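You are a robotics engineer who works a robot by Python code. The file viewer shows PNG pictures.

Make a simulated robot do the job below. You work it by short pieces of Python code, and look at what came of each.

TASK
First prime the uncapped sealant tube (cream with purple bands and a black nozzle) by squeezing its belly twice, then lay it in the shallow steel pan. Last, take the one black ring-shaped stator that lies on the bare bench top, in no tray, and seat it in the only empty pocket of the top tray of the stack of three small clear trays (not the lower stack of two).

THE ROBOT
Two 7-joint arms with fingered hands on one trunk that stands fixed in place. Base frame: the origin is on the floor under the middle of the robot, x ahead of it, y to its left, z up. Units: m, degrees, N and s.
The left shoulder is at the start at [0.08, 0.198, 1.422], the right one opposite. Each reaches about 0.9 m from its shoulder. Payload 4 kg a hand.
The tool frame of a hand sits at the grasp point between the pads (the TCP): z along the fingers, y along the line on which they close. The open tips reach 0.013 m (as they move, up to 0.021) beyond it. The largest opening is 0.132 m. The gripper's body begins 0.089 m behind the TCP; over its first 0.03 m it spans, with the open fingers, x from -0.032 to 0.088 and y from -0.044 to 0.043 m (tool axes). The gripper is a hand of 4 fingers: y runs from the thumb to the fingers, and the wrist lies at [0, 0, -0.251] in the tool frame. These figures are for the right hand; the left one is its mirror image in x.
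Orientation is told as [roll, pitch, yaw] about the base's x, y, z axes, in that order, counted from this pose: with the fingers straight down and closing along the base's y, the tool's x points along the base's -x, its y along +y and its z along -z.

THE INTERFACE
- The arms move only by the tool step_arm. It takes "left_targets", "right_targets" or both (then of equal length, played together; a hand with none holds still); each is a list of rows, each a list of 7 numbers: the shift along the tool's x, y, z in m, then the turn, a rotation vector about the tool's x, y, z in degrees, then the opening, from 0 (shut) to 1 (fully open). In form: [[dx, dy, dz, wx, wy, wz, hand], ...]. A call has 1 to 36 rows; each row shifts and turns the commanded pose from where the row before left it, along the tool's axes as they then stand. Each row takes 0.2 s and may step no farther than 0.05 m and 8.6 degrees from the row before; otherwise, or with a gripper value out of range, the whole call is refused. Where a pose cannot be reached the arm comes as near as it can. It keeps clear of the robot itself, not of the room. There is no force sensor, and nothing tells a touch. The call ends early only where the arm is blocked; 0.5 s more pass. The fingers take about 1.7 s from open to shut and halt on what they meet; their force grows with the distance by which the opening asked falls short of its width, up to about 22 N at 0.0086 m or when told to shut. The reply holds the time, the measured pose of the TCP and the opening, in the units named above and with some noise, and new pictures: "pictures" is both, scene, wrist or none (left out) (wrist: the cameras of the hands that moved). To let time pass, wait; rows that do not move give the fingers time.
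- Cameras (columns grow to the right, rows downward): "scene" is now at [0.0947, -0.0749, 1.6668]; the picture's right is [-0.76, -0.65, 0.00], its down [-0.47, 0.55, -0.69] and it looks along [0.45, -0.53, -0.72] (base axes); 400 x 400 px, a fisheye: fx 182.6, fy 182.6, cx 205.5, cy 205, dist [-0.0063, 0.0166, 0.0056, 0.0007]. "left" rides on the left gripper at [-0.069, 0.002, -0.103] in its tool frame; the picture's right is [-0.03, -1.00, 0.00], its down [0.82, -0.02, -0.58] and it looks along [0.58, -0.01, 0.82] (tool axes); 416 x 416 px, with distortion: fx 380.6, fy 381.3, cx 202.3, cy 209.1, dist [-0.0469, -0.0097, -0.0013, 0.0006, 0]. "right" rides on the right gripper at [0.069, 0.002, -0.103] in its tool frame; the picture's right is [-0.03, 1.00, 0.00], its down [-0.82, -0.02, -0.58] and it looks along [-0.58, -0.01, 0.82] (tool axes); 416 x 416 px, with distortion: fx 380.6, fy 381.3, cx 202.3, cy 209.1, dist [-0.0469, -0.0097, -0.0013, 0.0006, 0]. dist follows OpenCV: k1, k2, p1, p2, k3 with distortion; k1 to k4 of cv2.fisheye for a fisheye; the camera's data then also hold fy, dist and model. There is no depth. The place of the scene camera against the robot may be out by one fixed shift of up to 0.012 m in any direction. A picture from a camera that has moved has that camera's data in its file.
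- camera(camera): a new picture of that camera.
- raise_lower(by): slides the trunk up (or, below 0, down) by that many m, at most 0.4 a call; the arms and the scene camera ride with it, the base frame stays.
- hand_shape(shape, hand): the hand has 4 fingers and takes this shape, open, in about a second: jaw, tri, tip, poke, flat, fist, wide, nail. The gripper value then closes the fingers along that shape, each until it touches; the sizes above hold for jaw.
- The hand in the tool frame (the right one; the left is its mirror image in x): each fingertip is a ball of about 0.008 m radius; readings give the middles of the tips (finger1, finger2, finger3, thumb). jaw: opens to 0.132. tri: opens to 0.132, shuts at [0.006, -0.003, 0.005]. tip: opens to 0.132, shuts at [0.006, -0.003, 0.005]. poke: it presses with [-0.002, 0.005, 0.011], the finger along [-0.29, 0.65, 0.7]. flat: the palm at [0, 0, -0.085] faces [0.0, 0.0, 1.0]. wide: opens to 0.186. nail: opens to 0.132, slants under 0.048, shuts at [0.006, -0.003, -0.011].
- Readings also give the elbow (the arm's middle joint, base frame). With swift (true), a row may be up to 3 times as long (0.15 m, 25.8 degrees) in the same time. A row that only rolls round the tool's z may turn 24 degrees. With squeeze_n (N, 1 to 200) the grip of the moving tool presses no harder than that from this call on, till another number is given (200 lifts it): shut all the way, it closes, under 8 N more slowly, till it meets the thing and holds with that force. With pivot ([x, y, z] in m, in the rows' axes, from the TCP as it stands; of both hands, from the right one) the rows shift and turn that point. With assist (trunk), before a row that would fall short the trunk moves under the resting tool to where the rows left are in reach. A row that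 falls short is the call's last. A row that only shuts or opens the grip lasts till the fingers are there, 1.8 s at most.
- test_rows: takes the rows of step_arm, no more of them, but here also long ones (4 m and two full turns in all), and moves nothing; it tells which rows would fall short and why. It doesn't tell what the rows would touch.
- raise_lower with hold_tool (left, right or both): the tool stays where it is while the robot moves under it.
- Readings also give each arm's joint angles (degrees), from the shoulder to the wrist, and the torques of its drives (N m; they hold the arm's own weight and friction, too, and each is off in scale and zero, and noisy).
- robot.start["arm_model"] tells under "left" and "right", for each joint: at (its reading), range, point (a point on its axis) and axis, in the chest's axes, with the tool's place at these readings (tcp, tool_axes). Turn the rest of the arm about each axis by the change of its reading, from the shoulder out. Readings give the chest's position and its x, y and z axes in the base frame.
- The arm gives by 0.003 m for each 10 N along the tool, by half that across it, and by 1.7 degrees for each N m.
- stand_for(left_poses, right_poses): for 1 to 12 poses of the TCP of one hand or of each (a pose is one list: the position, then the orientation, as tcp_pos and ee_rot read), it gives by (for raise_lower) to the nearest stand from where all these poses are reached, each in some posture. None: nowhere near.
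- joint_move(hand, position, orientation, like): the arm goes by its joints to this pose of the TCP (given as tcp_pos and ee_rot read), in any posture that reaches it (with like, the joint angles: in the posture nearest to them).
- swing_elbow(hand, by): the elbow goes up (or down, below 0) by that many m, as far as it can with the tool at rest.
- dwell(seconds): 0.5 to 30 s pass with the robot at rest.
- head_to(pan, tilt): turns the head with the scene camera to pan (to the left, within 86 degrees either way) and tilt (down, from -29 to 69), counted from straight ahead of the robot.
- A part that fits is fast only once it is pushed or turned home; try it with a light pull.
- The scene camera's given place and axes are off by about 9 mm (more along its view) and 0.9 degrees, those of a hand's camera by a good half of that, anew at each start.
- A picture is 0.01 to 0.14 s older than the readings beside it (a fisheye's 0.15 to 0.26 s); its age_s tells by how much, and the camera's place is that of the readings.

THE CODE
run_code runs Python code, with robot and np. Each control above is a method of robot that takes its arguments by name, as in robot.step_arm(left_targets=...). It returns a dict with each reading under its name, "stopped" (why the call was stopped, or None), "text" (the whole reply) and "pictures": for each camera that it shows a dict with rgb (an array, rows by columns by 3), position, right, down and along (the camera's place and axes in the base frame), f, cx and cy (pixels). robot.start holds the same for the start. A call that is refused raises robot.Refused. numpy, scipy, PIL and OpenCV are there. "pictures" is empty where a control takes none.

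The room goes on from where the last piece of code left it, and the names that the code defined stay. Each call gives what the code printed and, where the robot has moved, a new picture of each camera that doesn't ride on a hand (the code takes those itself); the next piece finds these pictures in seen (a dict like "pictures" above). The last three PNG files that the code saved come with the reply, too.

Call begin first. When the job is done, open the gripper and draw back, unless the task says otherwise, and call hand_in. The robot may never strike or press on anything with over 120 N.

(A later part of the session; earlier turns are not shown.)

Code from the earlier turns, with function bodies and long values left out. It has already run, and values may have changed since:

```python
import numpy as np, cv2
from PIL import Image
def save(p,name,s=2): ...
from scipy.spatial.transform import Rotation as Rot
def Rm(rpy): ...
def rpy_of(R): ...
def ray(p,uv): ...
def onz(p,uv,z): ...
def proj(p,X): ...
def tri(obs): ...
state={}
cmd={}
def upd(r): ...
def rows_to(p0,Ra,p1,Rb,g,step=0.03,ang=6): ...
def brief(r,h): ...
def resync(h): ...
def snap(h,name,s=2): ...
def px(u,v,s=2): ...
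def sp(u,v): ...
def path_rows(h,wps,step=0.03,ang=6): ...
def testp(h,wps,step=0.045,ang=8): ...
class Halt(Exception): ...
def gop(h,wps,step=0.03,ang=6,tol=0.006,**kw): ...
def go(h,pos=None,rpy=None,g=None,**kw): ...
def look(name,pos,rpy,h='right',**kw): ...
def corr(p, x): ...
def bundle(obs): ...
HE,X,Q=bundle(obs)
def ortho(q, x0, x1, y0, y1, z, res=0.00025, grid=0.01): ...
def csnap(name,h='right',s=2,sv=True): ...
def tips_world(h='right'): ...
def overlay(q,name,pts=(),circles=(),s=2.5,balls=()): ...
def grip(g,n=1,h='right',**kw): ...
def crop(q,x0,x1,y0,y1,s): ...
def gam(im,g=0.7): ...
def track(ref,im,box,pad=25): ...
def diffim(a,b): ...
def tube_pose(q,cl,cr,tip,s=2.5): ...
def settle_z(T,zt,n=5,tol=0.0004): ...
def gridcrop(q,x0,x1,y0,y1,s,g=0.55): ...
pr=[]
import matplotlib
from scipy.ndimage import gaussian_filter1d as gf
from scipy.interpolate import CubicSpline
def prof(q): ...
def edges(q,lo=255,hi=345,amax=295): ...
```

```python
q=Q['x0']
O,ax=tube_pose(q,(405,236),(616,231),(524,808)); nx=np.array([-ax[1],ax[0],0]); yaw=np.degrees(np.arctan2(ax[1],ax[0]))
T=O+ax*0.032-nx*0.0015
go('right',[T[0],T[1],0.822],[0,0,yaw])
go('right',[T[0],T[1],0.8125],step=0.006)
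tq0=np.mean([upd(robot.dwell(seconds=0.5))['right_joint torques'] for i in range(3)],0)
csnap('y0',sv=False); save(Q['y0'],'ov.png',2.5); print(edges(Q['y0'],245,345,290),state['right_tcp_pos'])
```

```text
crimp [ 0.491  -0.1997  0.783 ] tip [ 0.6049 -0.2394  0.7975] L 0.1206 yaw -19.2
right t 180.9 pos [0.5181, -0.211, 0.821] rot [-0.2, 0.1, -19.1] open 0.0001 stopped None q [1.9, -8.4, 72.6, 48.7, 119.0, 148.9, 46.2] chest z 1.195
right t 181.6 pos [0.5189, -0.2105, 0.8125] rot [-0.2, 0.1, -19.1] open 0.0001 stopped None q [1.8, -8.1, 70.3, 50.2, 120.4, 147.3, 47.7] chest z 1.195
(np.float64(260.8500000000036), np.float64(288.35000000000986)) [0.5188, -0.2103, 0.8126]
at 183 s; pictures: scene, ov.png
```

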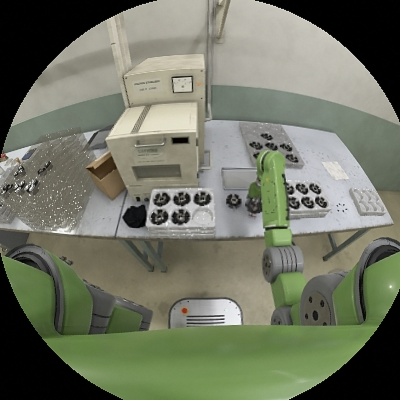

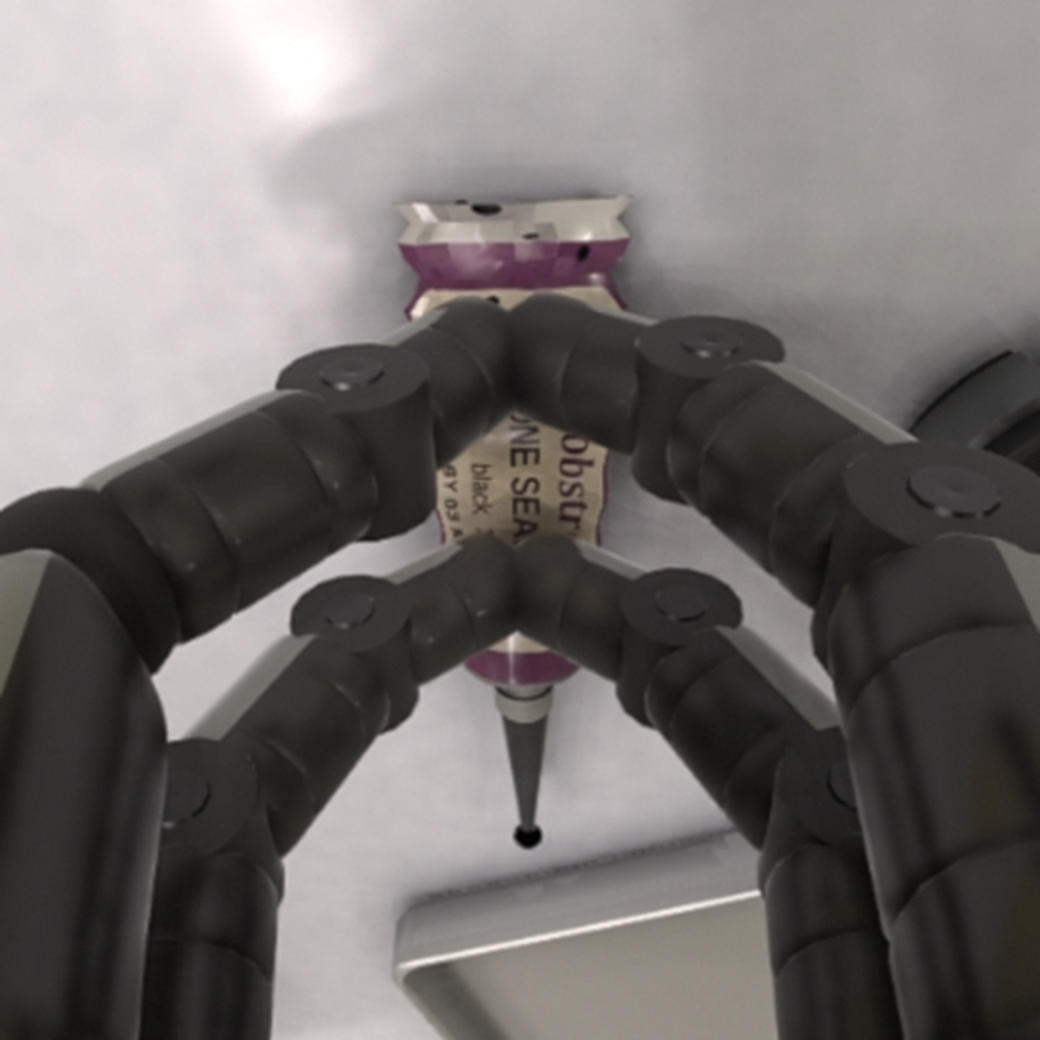

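```python
T=T+nx*0.0006
pr2=[]
for z in (0.8085,0.804,0.800,0.796,0.792,0.788,0.785):
    rows,c=path_rows('right',[([T[0],T[1],z],[0,0,yaw])]); r=upd(robot.step_arm(right_targets=rows)); cmd['right']=c
    if r['stopped']: print(r['stopped']); resync('right'); break
    n='y%d'%round(z*10000); csnap(n,sv=False); pr2.append(n)
    tq=np.array(r['right_joint torques'])
    F=(tq0[1:4]-tq[1:4]).sum()/(0.44+0.44+0.29)
    a,b=edges(Q[n],250,345,300)
    print(round(z,4),'t',r['time_s'],'F',round(F,1),r['right_tcp_pos'],r['right_ee_rot'],round(a,1),round(b-a,2))
    if F>20: break
go('right',[T[0],T[1],0.825],step=0.012)
upd(robot.dwell(seconds=0.5)); csnap('x1',sv=False)
Image.fromarray(np.vstack([np.hstack([gam(crop(Q[n],178,238,250,385,4),0.6) for n in pr2]),np.hstack([gam(crop(Q[n],178,238,80,215,4),0.6) for n in pr2])])).save('o.png')
save(Q['x1'],'ov.png',2)
```

```text
0.8085 t 183.6 F -0.9 [0.5173, -0.2098, 0.8099] [-0.2, 0.1, -19.1] 268.1 27.4
0.804 t 184.1 F 4.0 [0.5186, -0.2092, 0.8072] [0.0, -0.3, -19.1] 269.5 28.35
0.8 t 185.0 F 7.7 [0.5182, -0.2098, 0.8063] [-0.1, -0.6, -19.0] 269.4 30.05
0.796 t 185.7 F 12.5 [0.5193, -0.2097, 0.8048] [0.0, -0.9, -19.3] 269.3 32.1
0.792 t 186.2 F 18.2 [0.5196, -0.2098, 0.8022] [0.0, -1.4, -19.1] 269.8 33.45
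0.788 t 187.1 F 19.0 [0.5194, -0.21, 0.8005] [0.0, -1.6, -19.1] 273.5 33.4
0.785 t 187.9 F 24.6 [0.5192, -0.2095, 0.8005] [0.1, -1.9, -19.2] 275.3 32.8
right t 189.4 pos [0.517, -0.209, 0.8245] rot [-0.1, 0.0, -19.1] open 0.0001 stopped None q [1.7, -8.6, 72.9, 48.7, 119.3, 148.6, 46.8] chest z 1.1962
at 190 s; pictures: scene, o.png, ov.png
```

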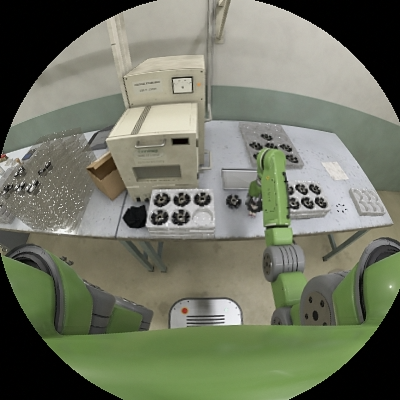

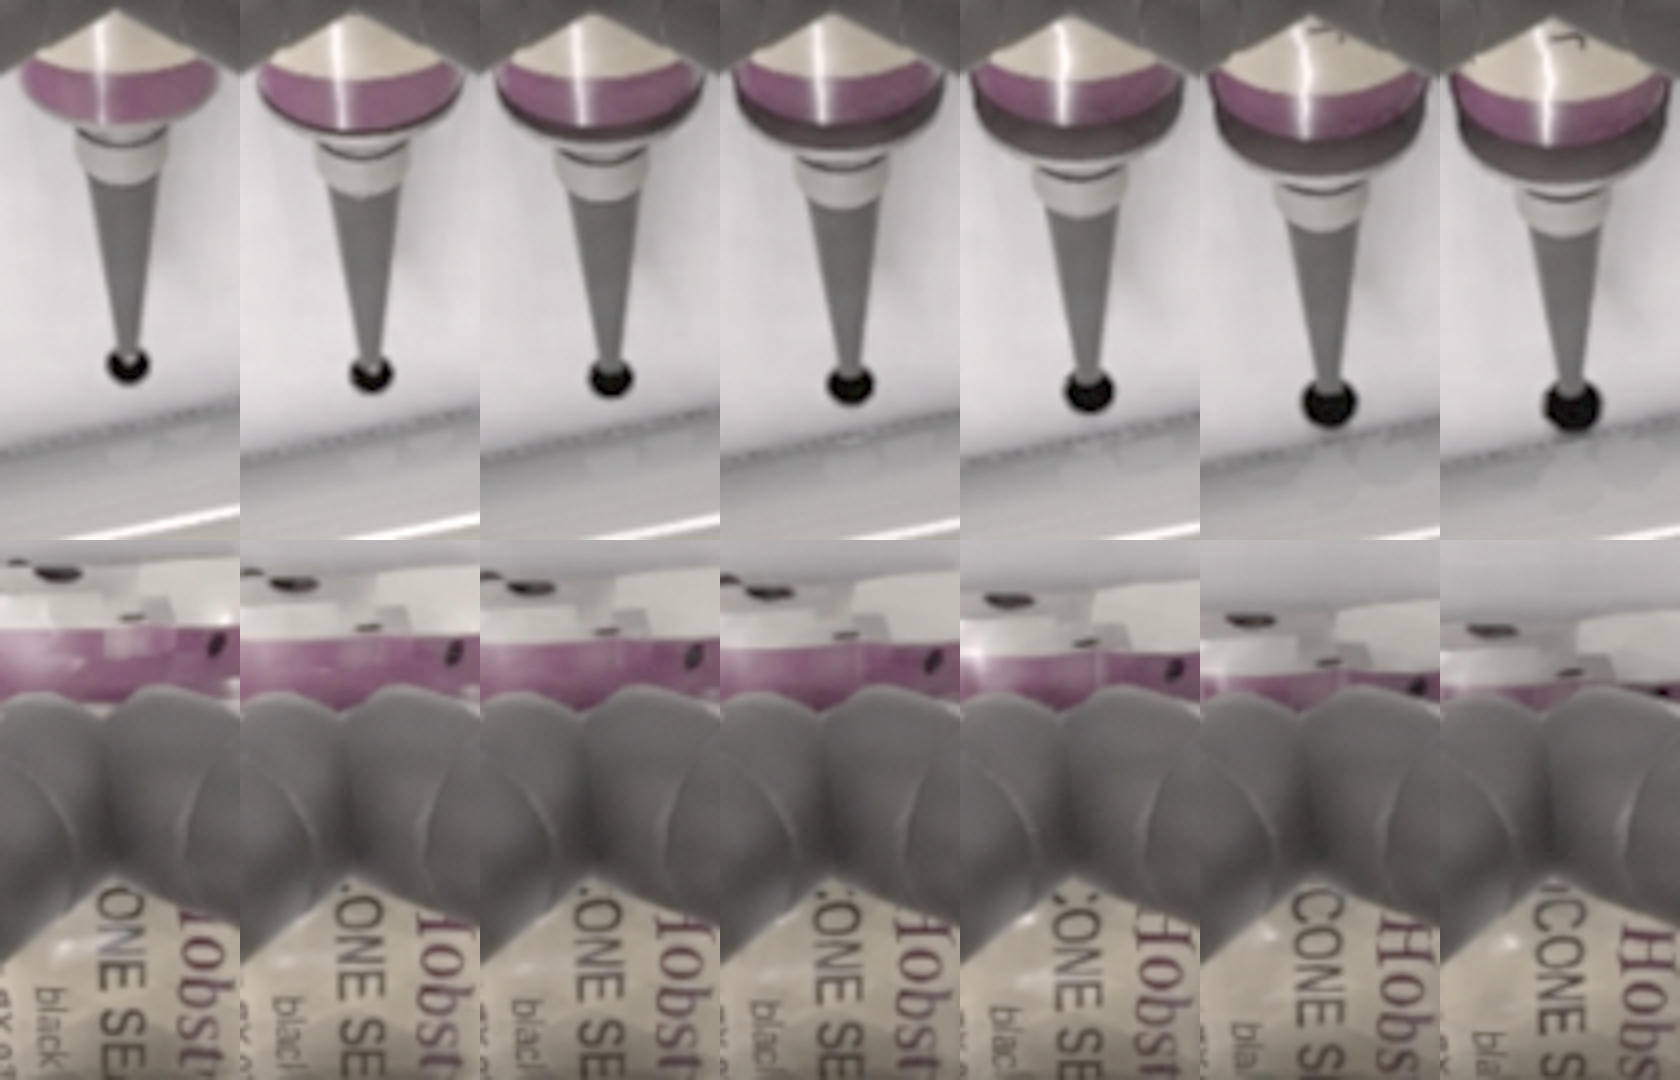

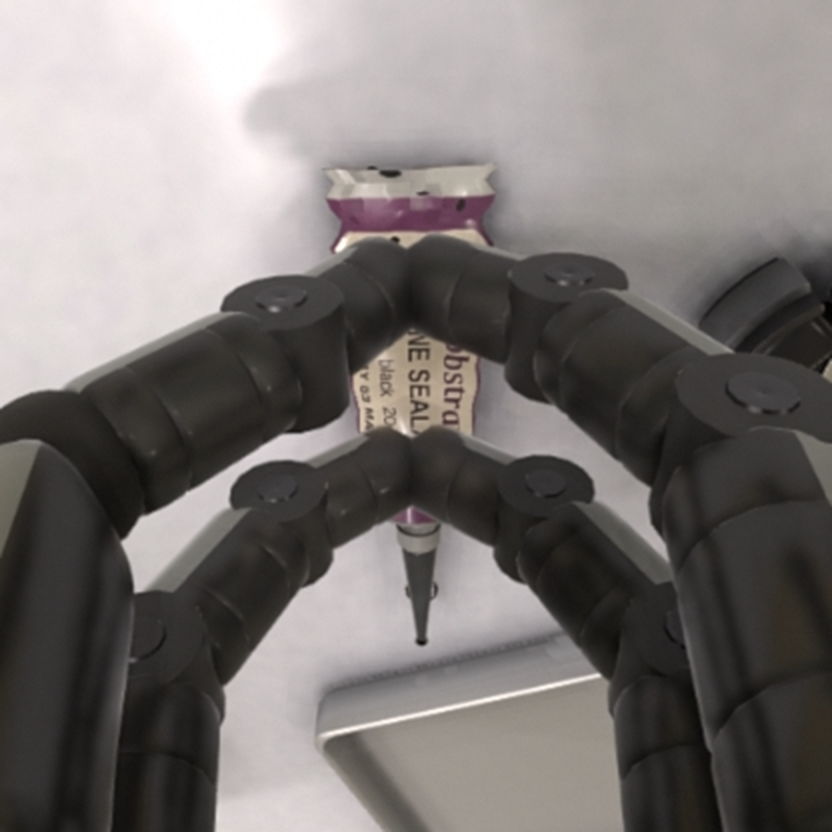

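```python
O,ax=tube_pose(Q['x1'],(326,170),(497,164),(421,643),s=2); nx=np.array([-ax[1],ax[0],0]); yaw=np.degrees(np.arctan2(ax[1],ax[0]))
T=O+ax*0.035-nx*0.0010
go('right',[T[0],T[1],0.822],[0,0,yaw])
go('right',[T[0],T[1],0.812],step=0.006)
tq0=np.mean([upd(robot.dwell(seconds=0.5))['right_joint torques'] for i in range(2)],0)
csnap('z0',sv=False); save(Q['z0'],'ov.png',2.5)
```

```text
crimp [ 0.4964 -0.1987  0.783 ] tip [ 0.6117 -0.2391  0.7975] L 0.1222 yaw -19.3
right t 190.7 pos [0.5257, -0.2088, 0.8231] rot [-0.1, 0.1, -19.1] open 0.0001 stopped None q [1.6, -6.1, 72.1, 46.9, 119.2, 148.7, 46.7] chest z 1.1921
right t 191.5 pos [0.5268, -0.2092, 0.8118] rot [-0.1, 0.1, -19.1] open 0.0001 stopped None q [1.6, -5.9, 69.6, 48.5, 120.7, 146.9, 48.2] chest z 1.1921
at 193 s; pictures: scene, ov.png
```

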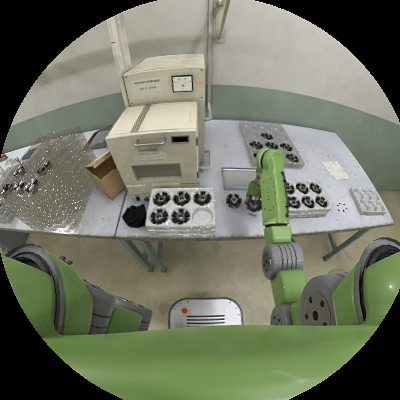

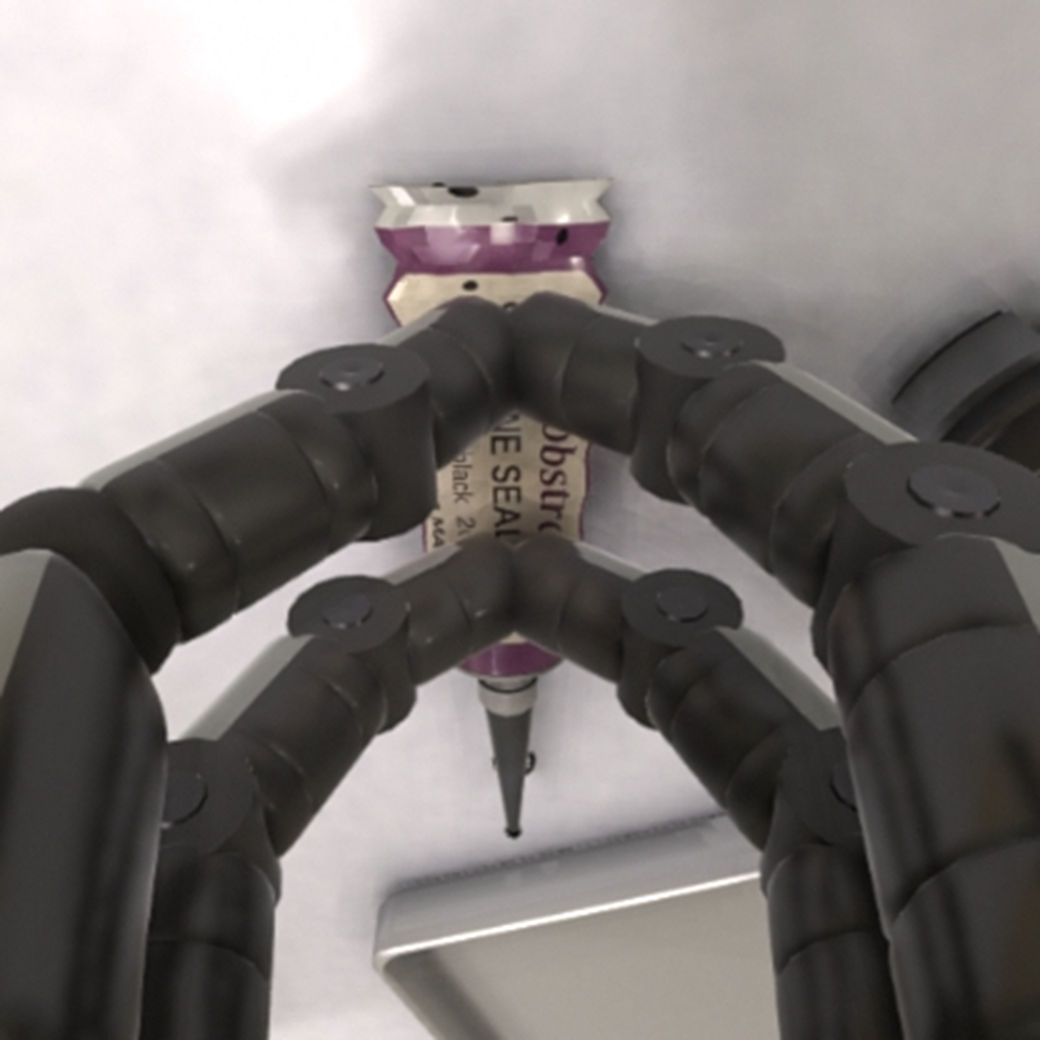

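```python
T=T-nx*0.0018
go('right',[T[0],T[1],0.811])
pr3=[]
for z in (0.797,0.789):
    rows,c=path_rows('right',[([T[0],T[1],z],[0,0,yaw])],step=0.005); r=upd(robot.step_arm(right_targets=rows)); cmd['right']=c
    if r['stopped']: print(r['stopped']); resync('right'); break
    n='z%d'%round(z*10000); csnap(n,sv=False); pr3.append(n)
    F=(tq0[1:4]-np.array(r['right_joint torques'])[1:4]).sum()/(0.45+0.45+0.29)
    a,b=edges(Q[n],250,345,300)
    print(round(z,4),'t',r['time_s'],'F',round(F,1),r['right_tcp_pos'],r['right_ee_rot'],round(a,1),round(b-a,2))
go('right',[T[0],T[1],0.83],step=0.014)
grip(0.31,3)
csnap('x2',sv=False)
Image.fromarray(np.hstack([gam(crop(Q[n],178,238,240,385,5),0.6) for n in ['z0']+pr3+['y7880']])).save('o.png')
save(Q['x2'],'ov.png',2.5)
```

```text
right t 193.1 pos [0.5255, -0.2126, 0.81] rot [-0.1, 0.1, -19.1] open 0.0001 stopped None q [1.9, -6.0, 69.5, 48.6, 120.9, 146.7, 48.0] chest z 1.1921
0.797 t 194.0 F 13.2 [0.527, -0.211, 0.8048] [0.0, -0.8, -19.1] 261.3 33.15
0.789 t 195.1 F 21.4 [0.5261, -0.2114, 0.8023] [0.1, -1.6, -19.2] 264.3 34.25
right t 196.3 pos [0.5265, -0.2117, 0.8305] rot [0.0, -0.1, -19.1] open 0.0001 stopped None q [1.9, -6.1, 73.4, 46.6, 117.7, 150.5, 44.9] chest z 1.191
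t 197.9 open 0.0393 [0.5263, -0.2123, 0.8296] [[0.0178, 0.0284, 0.0063], [-0.0174, 0.0276, 0.0041], [-0.0183, -0.0278, 0.0048], [0.0183, -0.028, 0.0058]] [0.01, 10.32, 11.56, 6.1, 0.0, 0.01, -0.11] None
at 198 s; pictures: scene, o.png, ov.png
```

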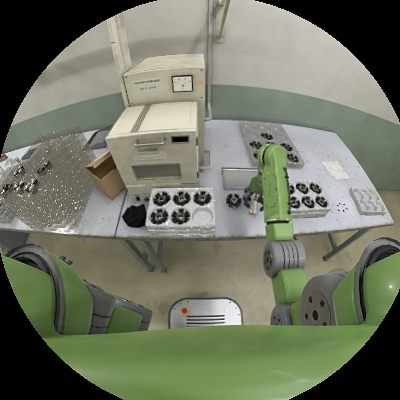

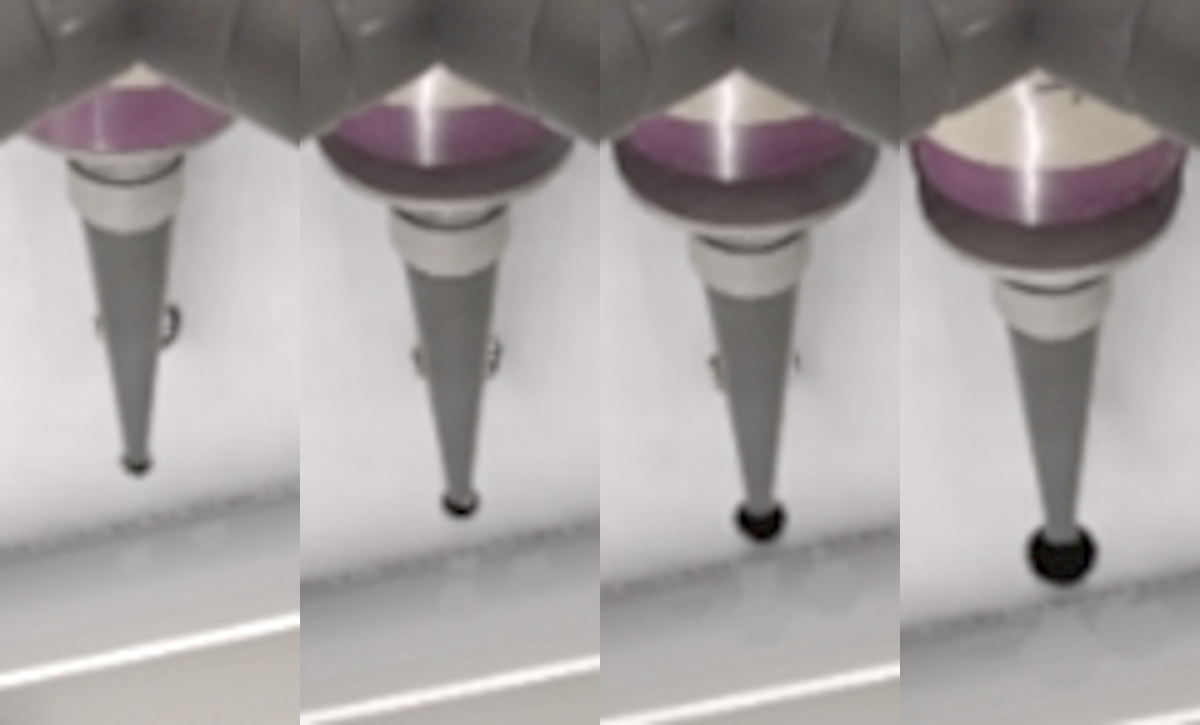

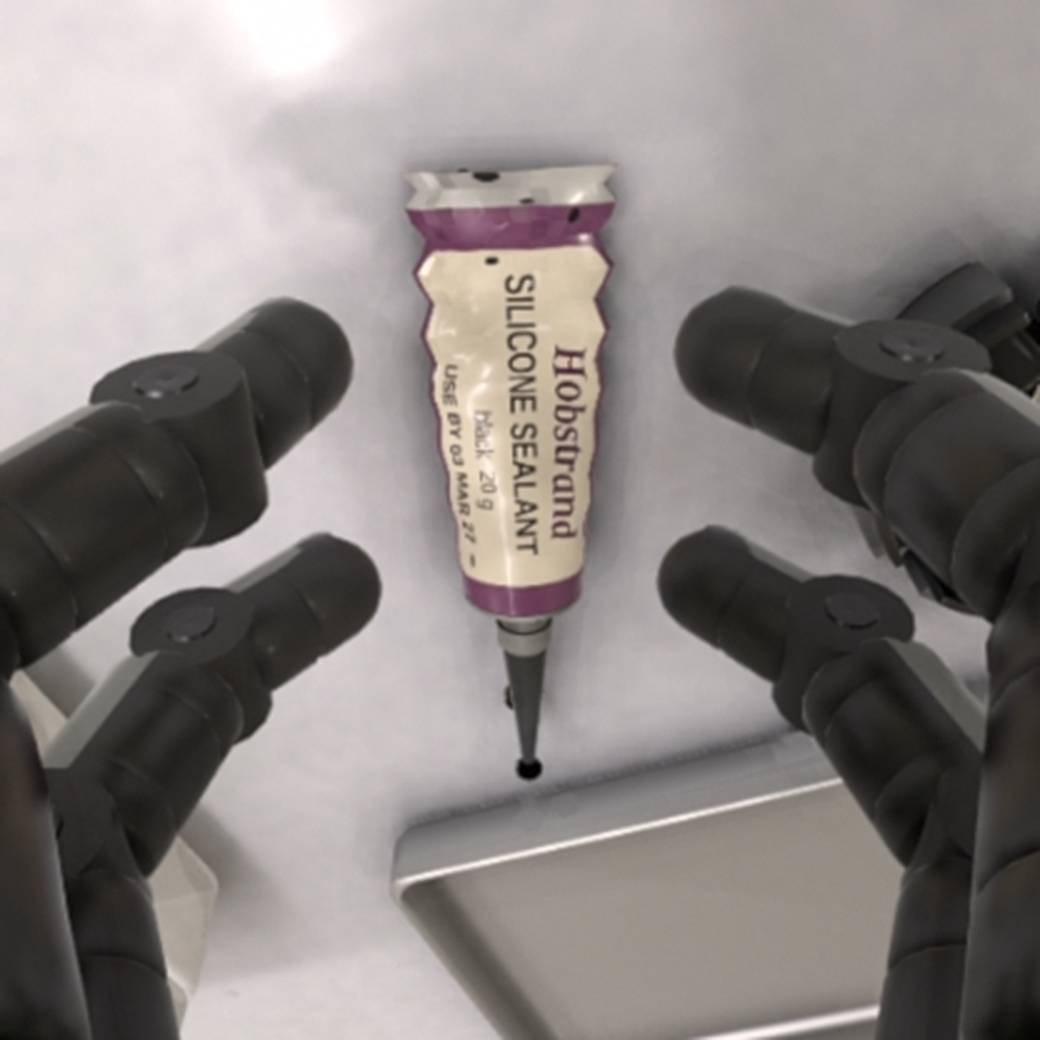

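```python
O,ax=tube_pose(Q['x2'],(406,172),(617,163),(529,765)); nx=np.array([-ax[1],ax[0],0]); yaw=np.degrees(np.arctan2(ax[1],ax[0]))
T=O+ax*0.056-nx*0.0012
go('right',[T[0],T[1],0.82],[0,0,yaw])
go('right',[T[0],T[1],0.80],step=0.01)
upd(robot.dwell(seconds=0.5))
q=csnap('t3',sv=False)
overlay(q,'ov.png',balls=tips_world())
```

```text
crimp [ 0.4983 -0.2015  0.783 ] tip [ 0.6115 -0.2401  0.7975] L 0.1196 yaw -18.9
right t 198.6 pos [0.5499, -0.22, 0.8187] rot [-0.2, 0.3, -19.1] open 0.0393 stopped None q [2.8, 1.1, 66.0, 45.0, 120.6, 147.0, 47.0] chest z 1.1908
right t 199.4 pos [0.5475, -0.2205, 0.8006] rot [-0.1, 0.1, -19.1] open 0.0393 stopped None q [2.8, 1.2, 61.7, 47.7, 123.4, 143.4, 49.7] chest z 1.1909
at 200 s; pictures: scene, ov.png
```

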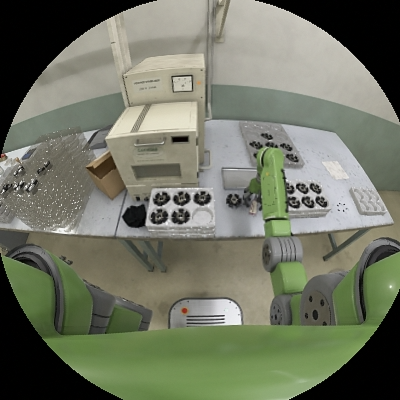

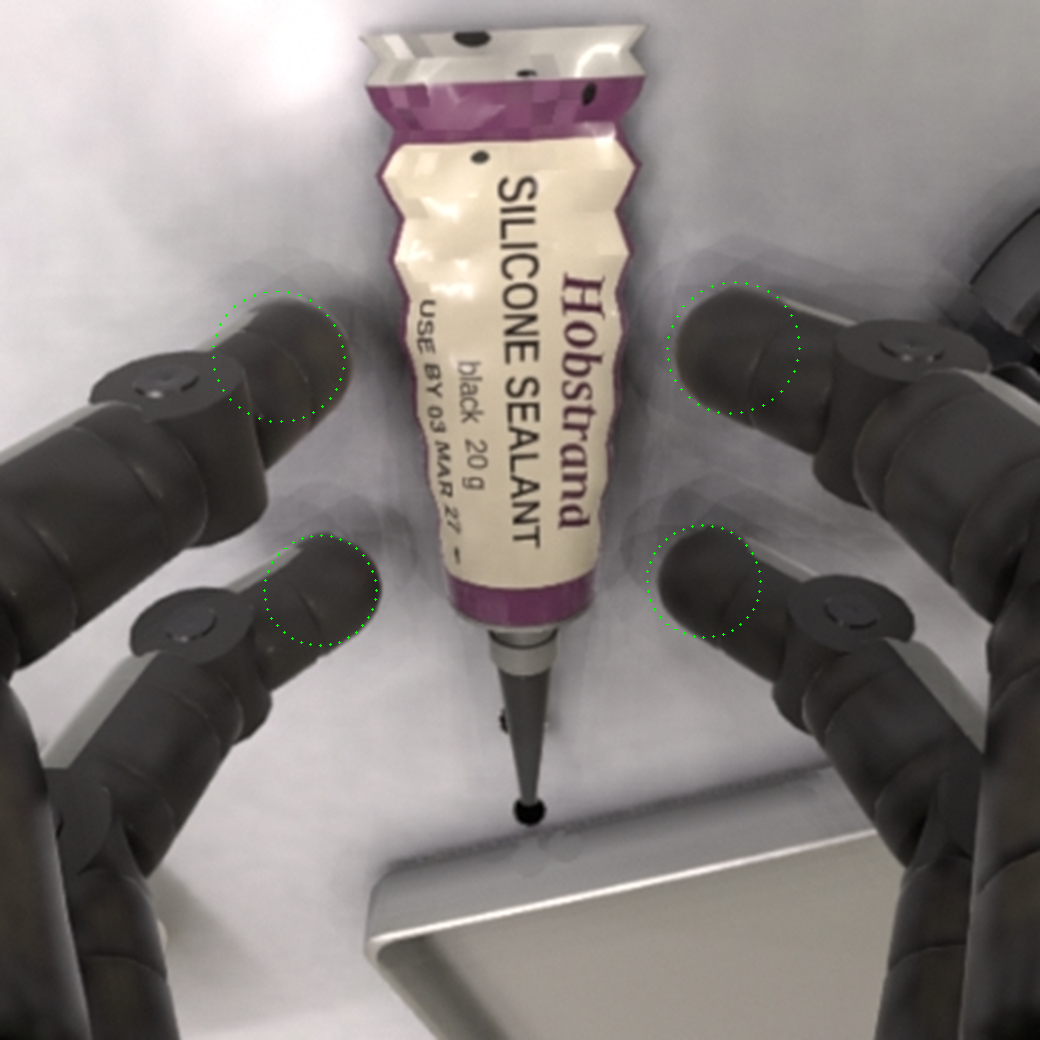

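```python
T=T-ax*0.001
go('right',[T[0],T[1],0.7955],step=0.005)
go('right',[T[0],T[1],0.7938],step=0.005)
grip(0.0,5,squeeze_n=3); grip(0.0,3)
a=csnap('c1',sv=False)
go('right',[T[0],T[1],0.81],step=0.004)
upd(robot.dwell(seconds=1.0)); print(state['right_fingertips'],state['right_opening'])
b=csnap('c2',sv=False)
Image.fromarray(np.hstack([a['rgb'],b['rgb']])).resize((1664,832),Image.LANCZOS).save('ov.png')
Rpan=Rot.from_euler('y',-5,degrees=True).as_matrix()@Rm([0,0,-90])
testp('right',[([T[0],T[1],0.83],[0,0,yaw]),([0.703,-0.18,0.83],Rpan),([0.703,-0.18,0.797],Rpan)])
```

```text
right t 200.6 pos [0.5483, -0.2187, 0.7957] rot [-0.1, 0.0, -19.1] open 0.0393 stopped None q [2.8, 1.0, 60.9, 48.4, 124.0, 142.6, 50.4] chest z 1.1909
right t 200.9 pos [0.5477, -0.2187, 0.7956] rot [-0.1, 0.0, -19.1] open 0.0394 stopped None q [2.7, 1.0, 60.7, 48.5, 124.2, 142.5, 50.6] chest z 1.1909
t 202.5 open 0.0222 [0.5476, -0.2186, 0.7955] [[0.0181, 0.0223, 0.005], [-0.0179, 0.019, 0.0049], [-0.0174, -0.0173, 0.0048], [0.0179, -0.0186, 0.0057]] [0.09, 10.78, 10.46, 5.15, -0.01, 0.14, -0.09] None
t 203.2 open 0.0219 [0.5476, -0.2186, 0.7957] [[0.0181, 0.0223, 0.005], [-0.0179, 0.019, 0.0049], [-0.0174, -0.0173, 0.0048], [0.0179, -0.0186, 0.0057]] [-0.23, 10.39, 10.44, 5.4, 0.04, 0.05, -0.1] None
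right t 204.7 pos [0.5483, -0.2191, 0.8104] rot [-0.1, 0.0, -19.1] open 0.0199 stopped None q [2.7, 0.9, 63.7, 47.0, 121.9, 145.4, 48.2] chest z 1.1909
[[0.0181, 0.0175, 0.0037], [-0.0181, 0.0177, 0.0051], [-0.0175, -0.0178, 0.0051], [0.0181, -0.0152, 0.0038]] 0.02
11 every row is in reach
right fingertips at the last pose, as now bent (base frame): [[0.72, -0.162, 0.795], [0.721, -0.198, 0.794], [0.685, -0.198, 0.791], [0.688, -0.162, 0.792]]
at 206 s; pictures: scene, ov.png
```

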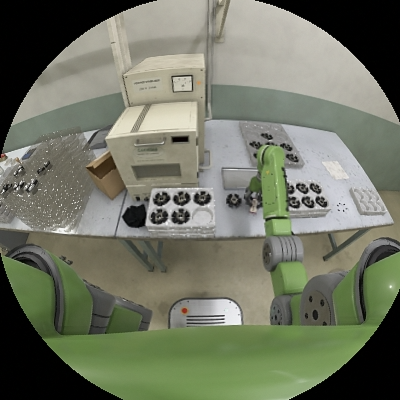

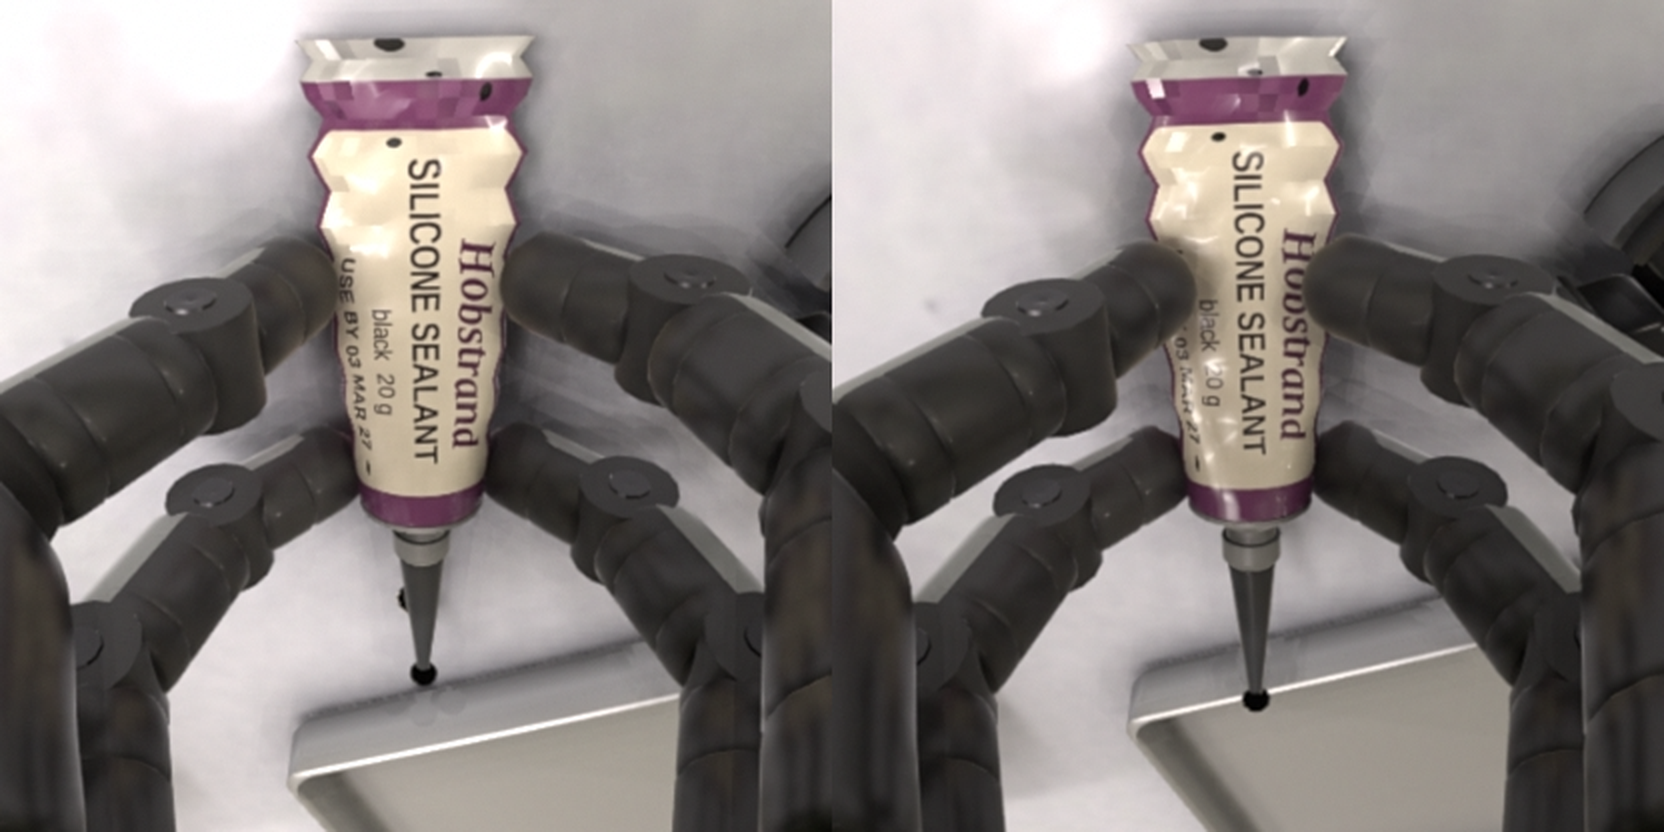

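```python
go('right',[T[0],T[1],0.7955],step=0.004)
grip(0.31,4,squeeze_n=3)
go('right',[T[0],T[1],0.825],step=0.01)
T2=T+ax*0.006
go('right',[T2[0],T2[1],0.825],[0,-7,yaw])
upd(robot.dwell(seconds=0.5))
q=csnap('t4',sv=False)
overlay(q,'ov.png',balls=tips_world())
```

```text
right t 206.7 pos [0.5479, -0.2193, 0.7981] rot [0.0, 0.1, -19.1] open 0.0206 stopped None q [2.8, 1.3, 61.0, 48.2, 123.6, 143.3, 49.9] chest z 1.191
t 208.2 open 0.0422 [0.5474, -0.2193, 0.7958] [[0.0179, 0.0287, 0.004], [-0.0185, 0.0279, 0.0042], [-0.0174, -0.0285, 0.0054], [0.0183, -0.0285, 0.0043]] [0.07, 11.22, 11.42, 6.1, 0.05, 0.05, -0.13] None
right t 209.3 pos [0.5483, -0.2195, 0.8251] rot [-0.1, 0.0, -19.1] open 0.0422 stopped None q [2.7, 0.7, 66.5, 45.6, 119.5, 148.3, 45.9] chest z 1.1909
right t 210.1 pos [0.5524, -0.2212, 0.8252] rot [0.2, -7.0, -18.6] open 0.0422 stopped None q [2.0, -3.6, 63.7, 56.4, 123.2, 141.2, 51.1] chest z 1.1909
at 211 s; pictures: scene, ov.png
```

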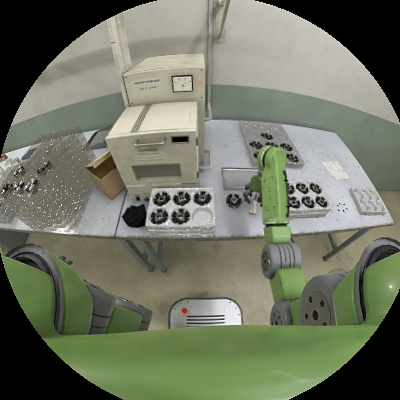

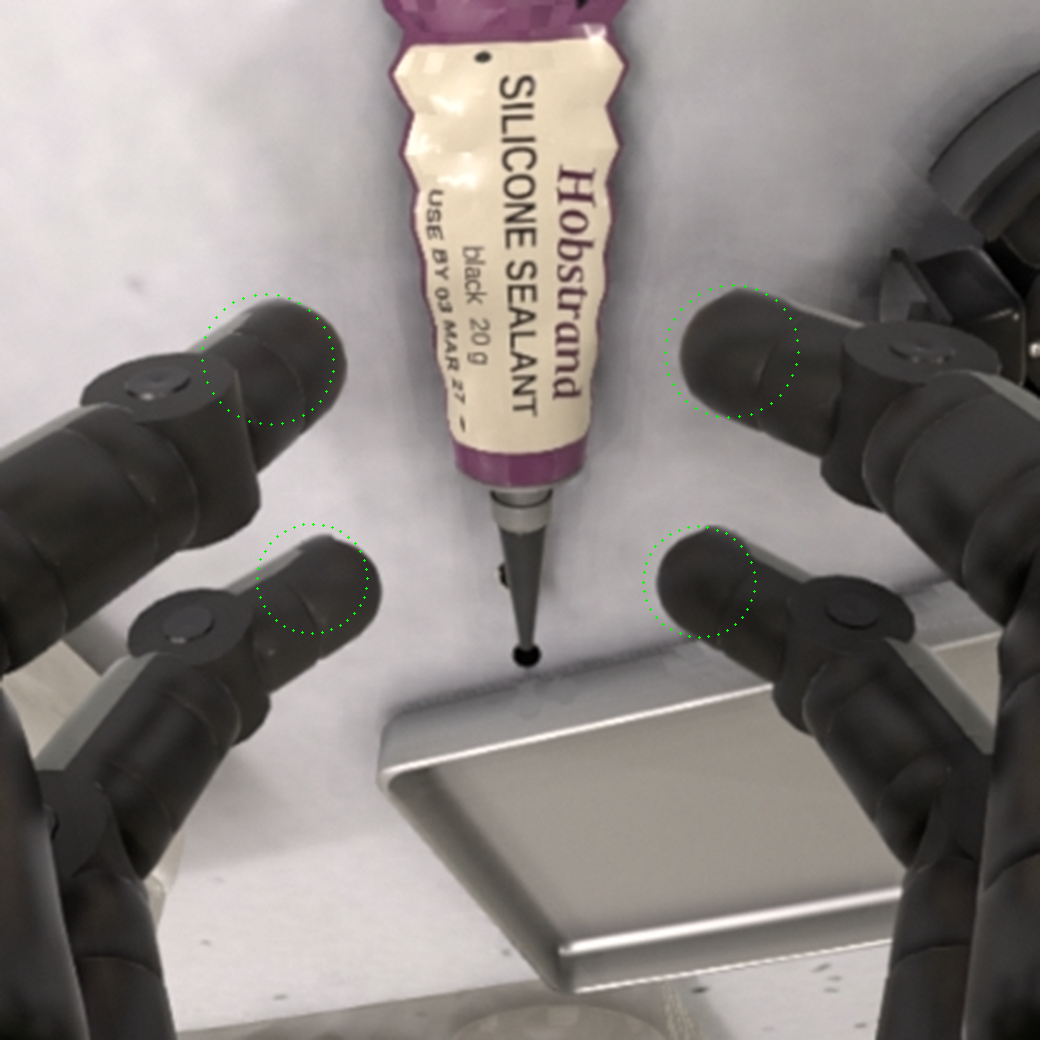

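```python
tip=onz(q,px(527,651,2.5),0.7975); col=onz(q,px(521,510,2.5),0.7945); c0=(onz(q,px(392,74,2.5),0.784)+onz(q,px(628,66,2.5),0.784))/2
ax=tip-c0;ax[2]=0;ax/=np.linalg.norm(ax); nx=np.array([-ax[1],ax[0],0]); yaw=np.degrees(np.arctan2(ax[1],ax[0]))
print(tip,col,c0,yaw,(tip-col)@ax,(col-c0)@ax)
T=col-ax*0.0185-nx*0.001
go('right',[T[0],T[1],0.82],[0,-7,yaw])
go('right',[T[0],T[1],0.803],step=0.008)
upd(robot.dwell(seconds=0.5))
q=csnap('t5',sv=False)
overlay(q,'ov.png',balls=tips_world())
```

```text
[ 0.61428483 -0.23986673  0.7975    ] [ 0.58120839 -0.22908165  0.7945    ] [ 0.51450504 -0.20635211  0.784     ] -18.56647647921661 0.034788990450843396 0.07046895841370879
right t 211.5 pos [0.5623, -0.2237, 0.8199] rot [0.1, -6.9, -18.8] open 0.0422 stopped None q [2.2, -0.8, 61.2, 55.1, 124.4, 139.6, 52.2] chest z 1.1909
right t 212.5 pos [0.5623, -0.2223, 0.8041] rot [0.1, -6.9, -18.8] open 0.0422 stopped None q [2.1, -0.5, 58.0, 56.4, 126.6, 136.6, 54.6] chest z 1.1909
at 213 s; pictures: scene, ov.png
```

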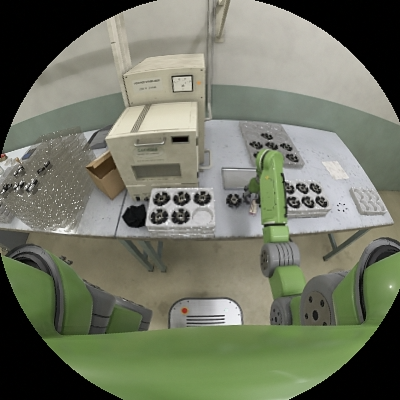

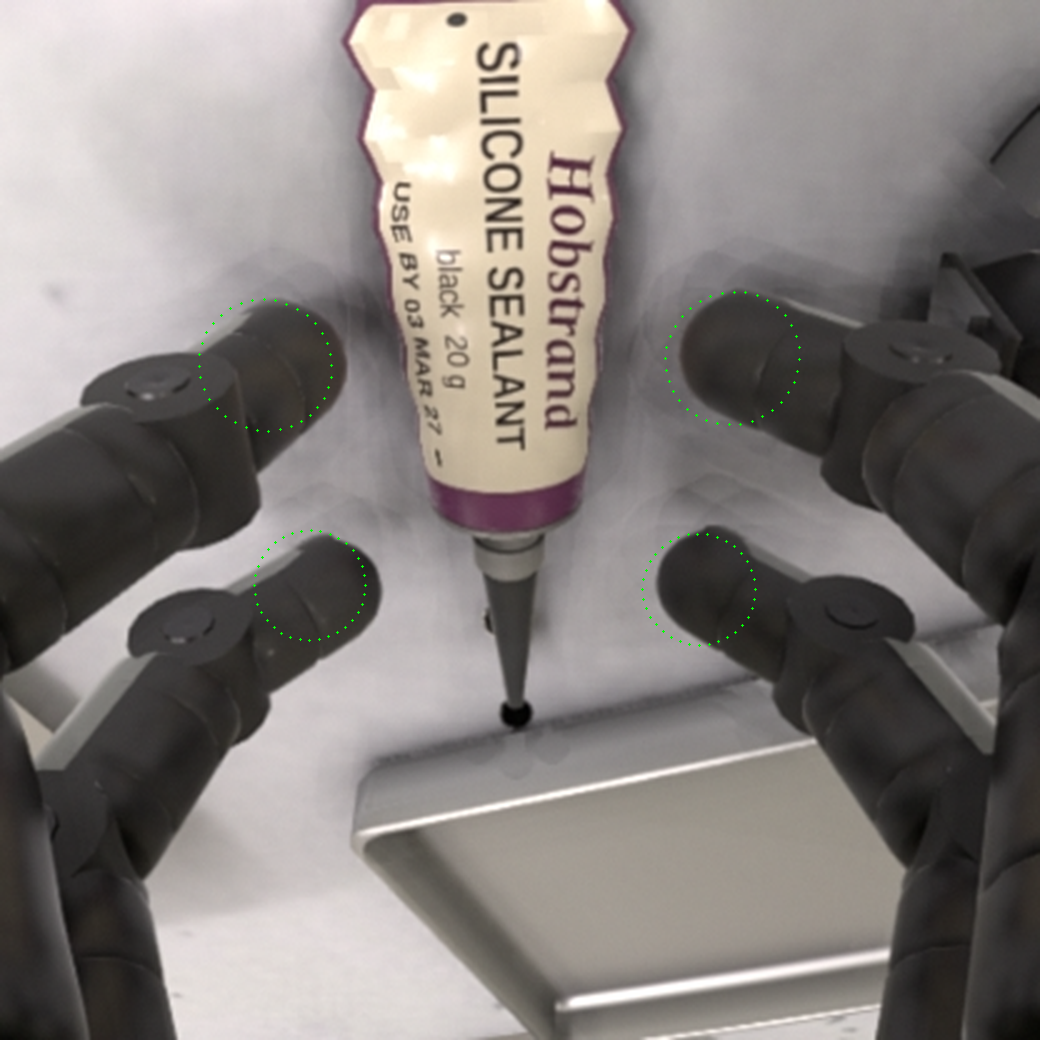

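```python
T=T-nx*0.0013+ax*0.0005
go('right',[T[0],T[1],0.7975],step=0.005)
go('right',[T[0],T[1],0.7955],step=0.005)
grip(0.0,6,squeeze_n=4); grip(0.0,3)
a=csnap('c1',sv=False)
go('right',[T[0],T[1],0.812],step=0.004)
upd(robot.dwell(seconds=0.5)); b=csnap('c2',sv=False); print(state['right_fingertips'],state['right_opening'])
upd(robot.dwell(seconds=2.0)); c=csnap('c3',sv=False); print(state['right_fingertips'],state['right_opening'])
Image.fromarray(np.hstack([a['rgb'],b['rgb'],c['rgb']])).resize((1872,624),Image.LANCZOS).save('ov.png')
```

```text
right t 213.6 pos [0.563, -0.2252, 0.7969] rot [0.1, -6.9, -18.8] open 0.0422 stopped None q [2.4, -0.5, 57.0, 56.8, 127.4, 135.5, 55.0] chest z 1.1909
right t 214.0 pos [0.5627, -0.2246, 0.7978] rot [0.1, -6.9, -18.8] open 0.0422 stopped None q [2.3, -0.6, 56.8, 57.0, 127.5, 135.3, 55.3] chest z 1.1909
t 215.7 open 0.0188 [0.5627, -0.2248, 0.7981] [[0.0186, 0.0222, 0.0054], [-0.0176, 0.0098, 0.0061], [-0.0176, -0.0139, 0.0052], [0.0179, -0.0201, 0.0053]] [-0.28, 9.49, 9.52, 5.05, 0.08, 0.1, -0.11] None
t 216.4 open 0.0208 [0.5626, -0.225, 0.7975] [[0.0171, 0.0212, 0.0048], [-0.0177, 0.0101, 0.005], [-0.0182, -0.0134, 0.0038], [0.0179, -0.0201, 0.0053]] [-0.43, 9.98, 9.99, 5.48, 0.04, 0.04, -0.14] None
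right t 217.7 pos [0.5624, -0.2249, 0.8132] rot [0.1, -7.0, -18.8] open 0.0205 stopped None q [2.3, -0.5, 59.4, 56.0, 125.4, 138.3, 53.1] chest z 1.1909
[[0.0171, 0.0212, 0.0048], [-0.0177, 0.0101, 0.005], [-0.018, -0.0134, 0.0044], [0.0175, -0.0191, 0.0055]] 0.0205
[[0.0171, 0.0212, 0.0048], [-0.0177, 0.0101, 0.005], [-0.0183, -0.0141, 0.0052], [0.0174, -0.0192, 0.0048]] 0.02
at 220 s; pictures: scene, ov.png
```

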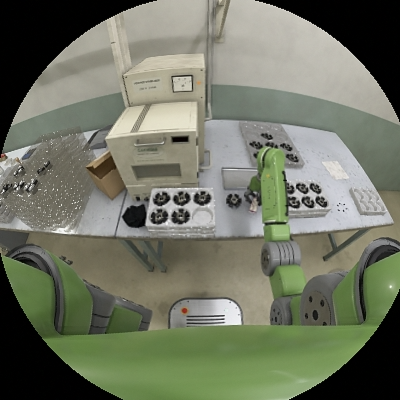

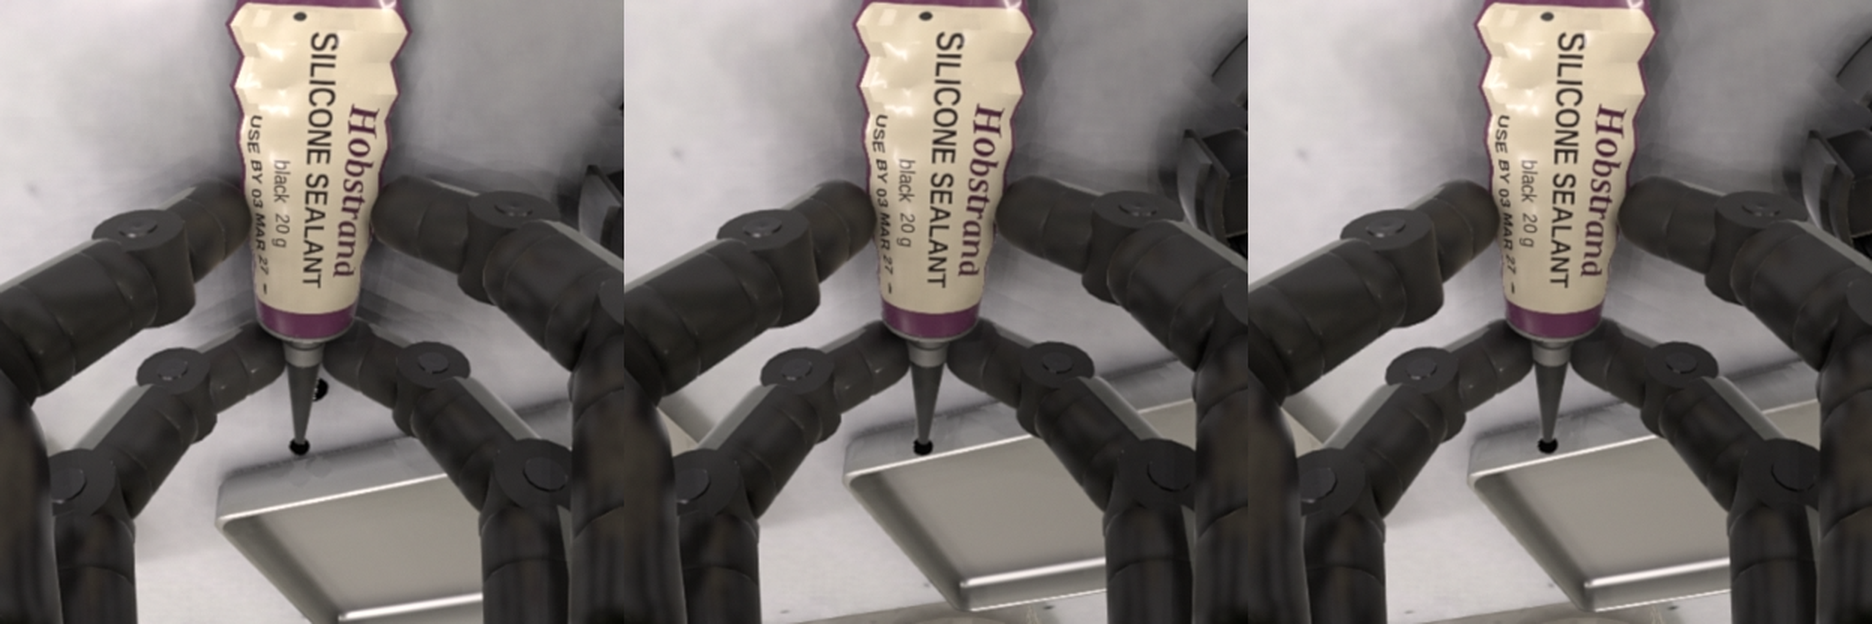

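```python
Rpan=Rot.from_euler('y',-3.5,degrees=True).as_matrix()@Rm([0,-7,-80])
PT=[0.707,-0.195]
testp('right',[([T[0],T[1],0.835],cmd['right'][1]),([*PT,0.83],Rpan),([*PT,0.798],Rpan)])
go('right',[T[0],T[1],0.835],step=0.008)
go('right',[*PT,0.83],Rpan,step=0.012,ang=5)
upd(robot.dwell(seconds=0.5))
q=csnap('c4',sv=False)
overlay(q,'ov.png',balls=tips_world(),pts=[[0.6434,-0.2867,0.796],[0.6434,-0.0914,0.796],[0.78,-0.287,0.796],[0.778,-0.0926,0.796]])
print(tips_world())
```

```text
10 every row is in reach
right fingertips at the last pose, as now bent (base frame): [[0.725, -0.174, 0.792], [0.72, -0.211, 0.796], [0.696, -0.215, 0.795], [0.684, -0.181, 0.79]]
right t 221.2 pos [0.562, -0.2258, 0.8335] rot [0.1, -6.9, -18.8] open 0.02 stopped None q [2.4, -0.6, 63.5, 54.1, 122.0, 142.8, 49.6] chest z 1.1909
right t 224.4 pos [0.7076, -0.1944, 0.8312] rot [3.4, -7.7, -80.7] open 0.02 stopped None q [-3.2, 51.4, 14.4, 36.6, 131.1, 121.2, 130.8] chest z 1.1905
[[ 0.72630871 -0.17477233  0.82544355]
 [ 0.72097919 -0.21070973  0.82923691]
 [ 0.69728627 -0.21541979  0.82765542]
 [ 0.68651946 -0.18132167  0.82295923]]
at 225 s; pictures: scene, ov.png
```

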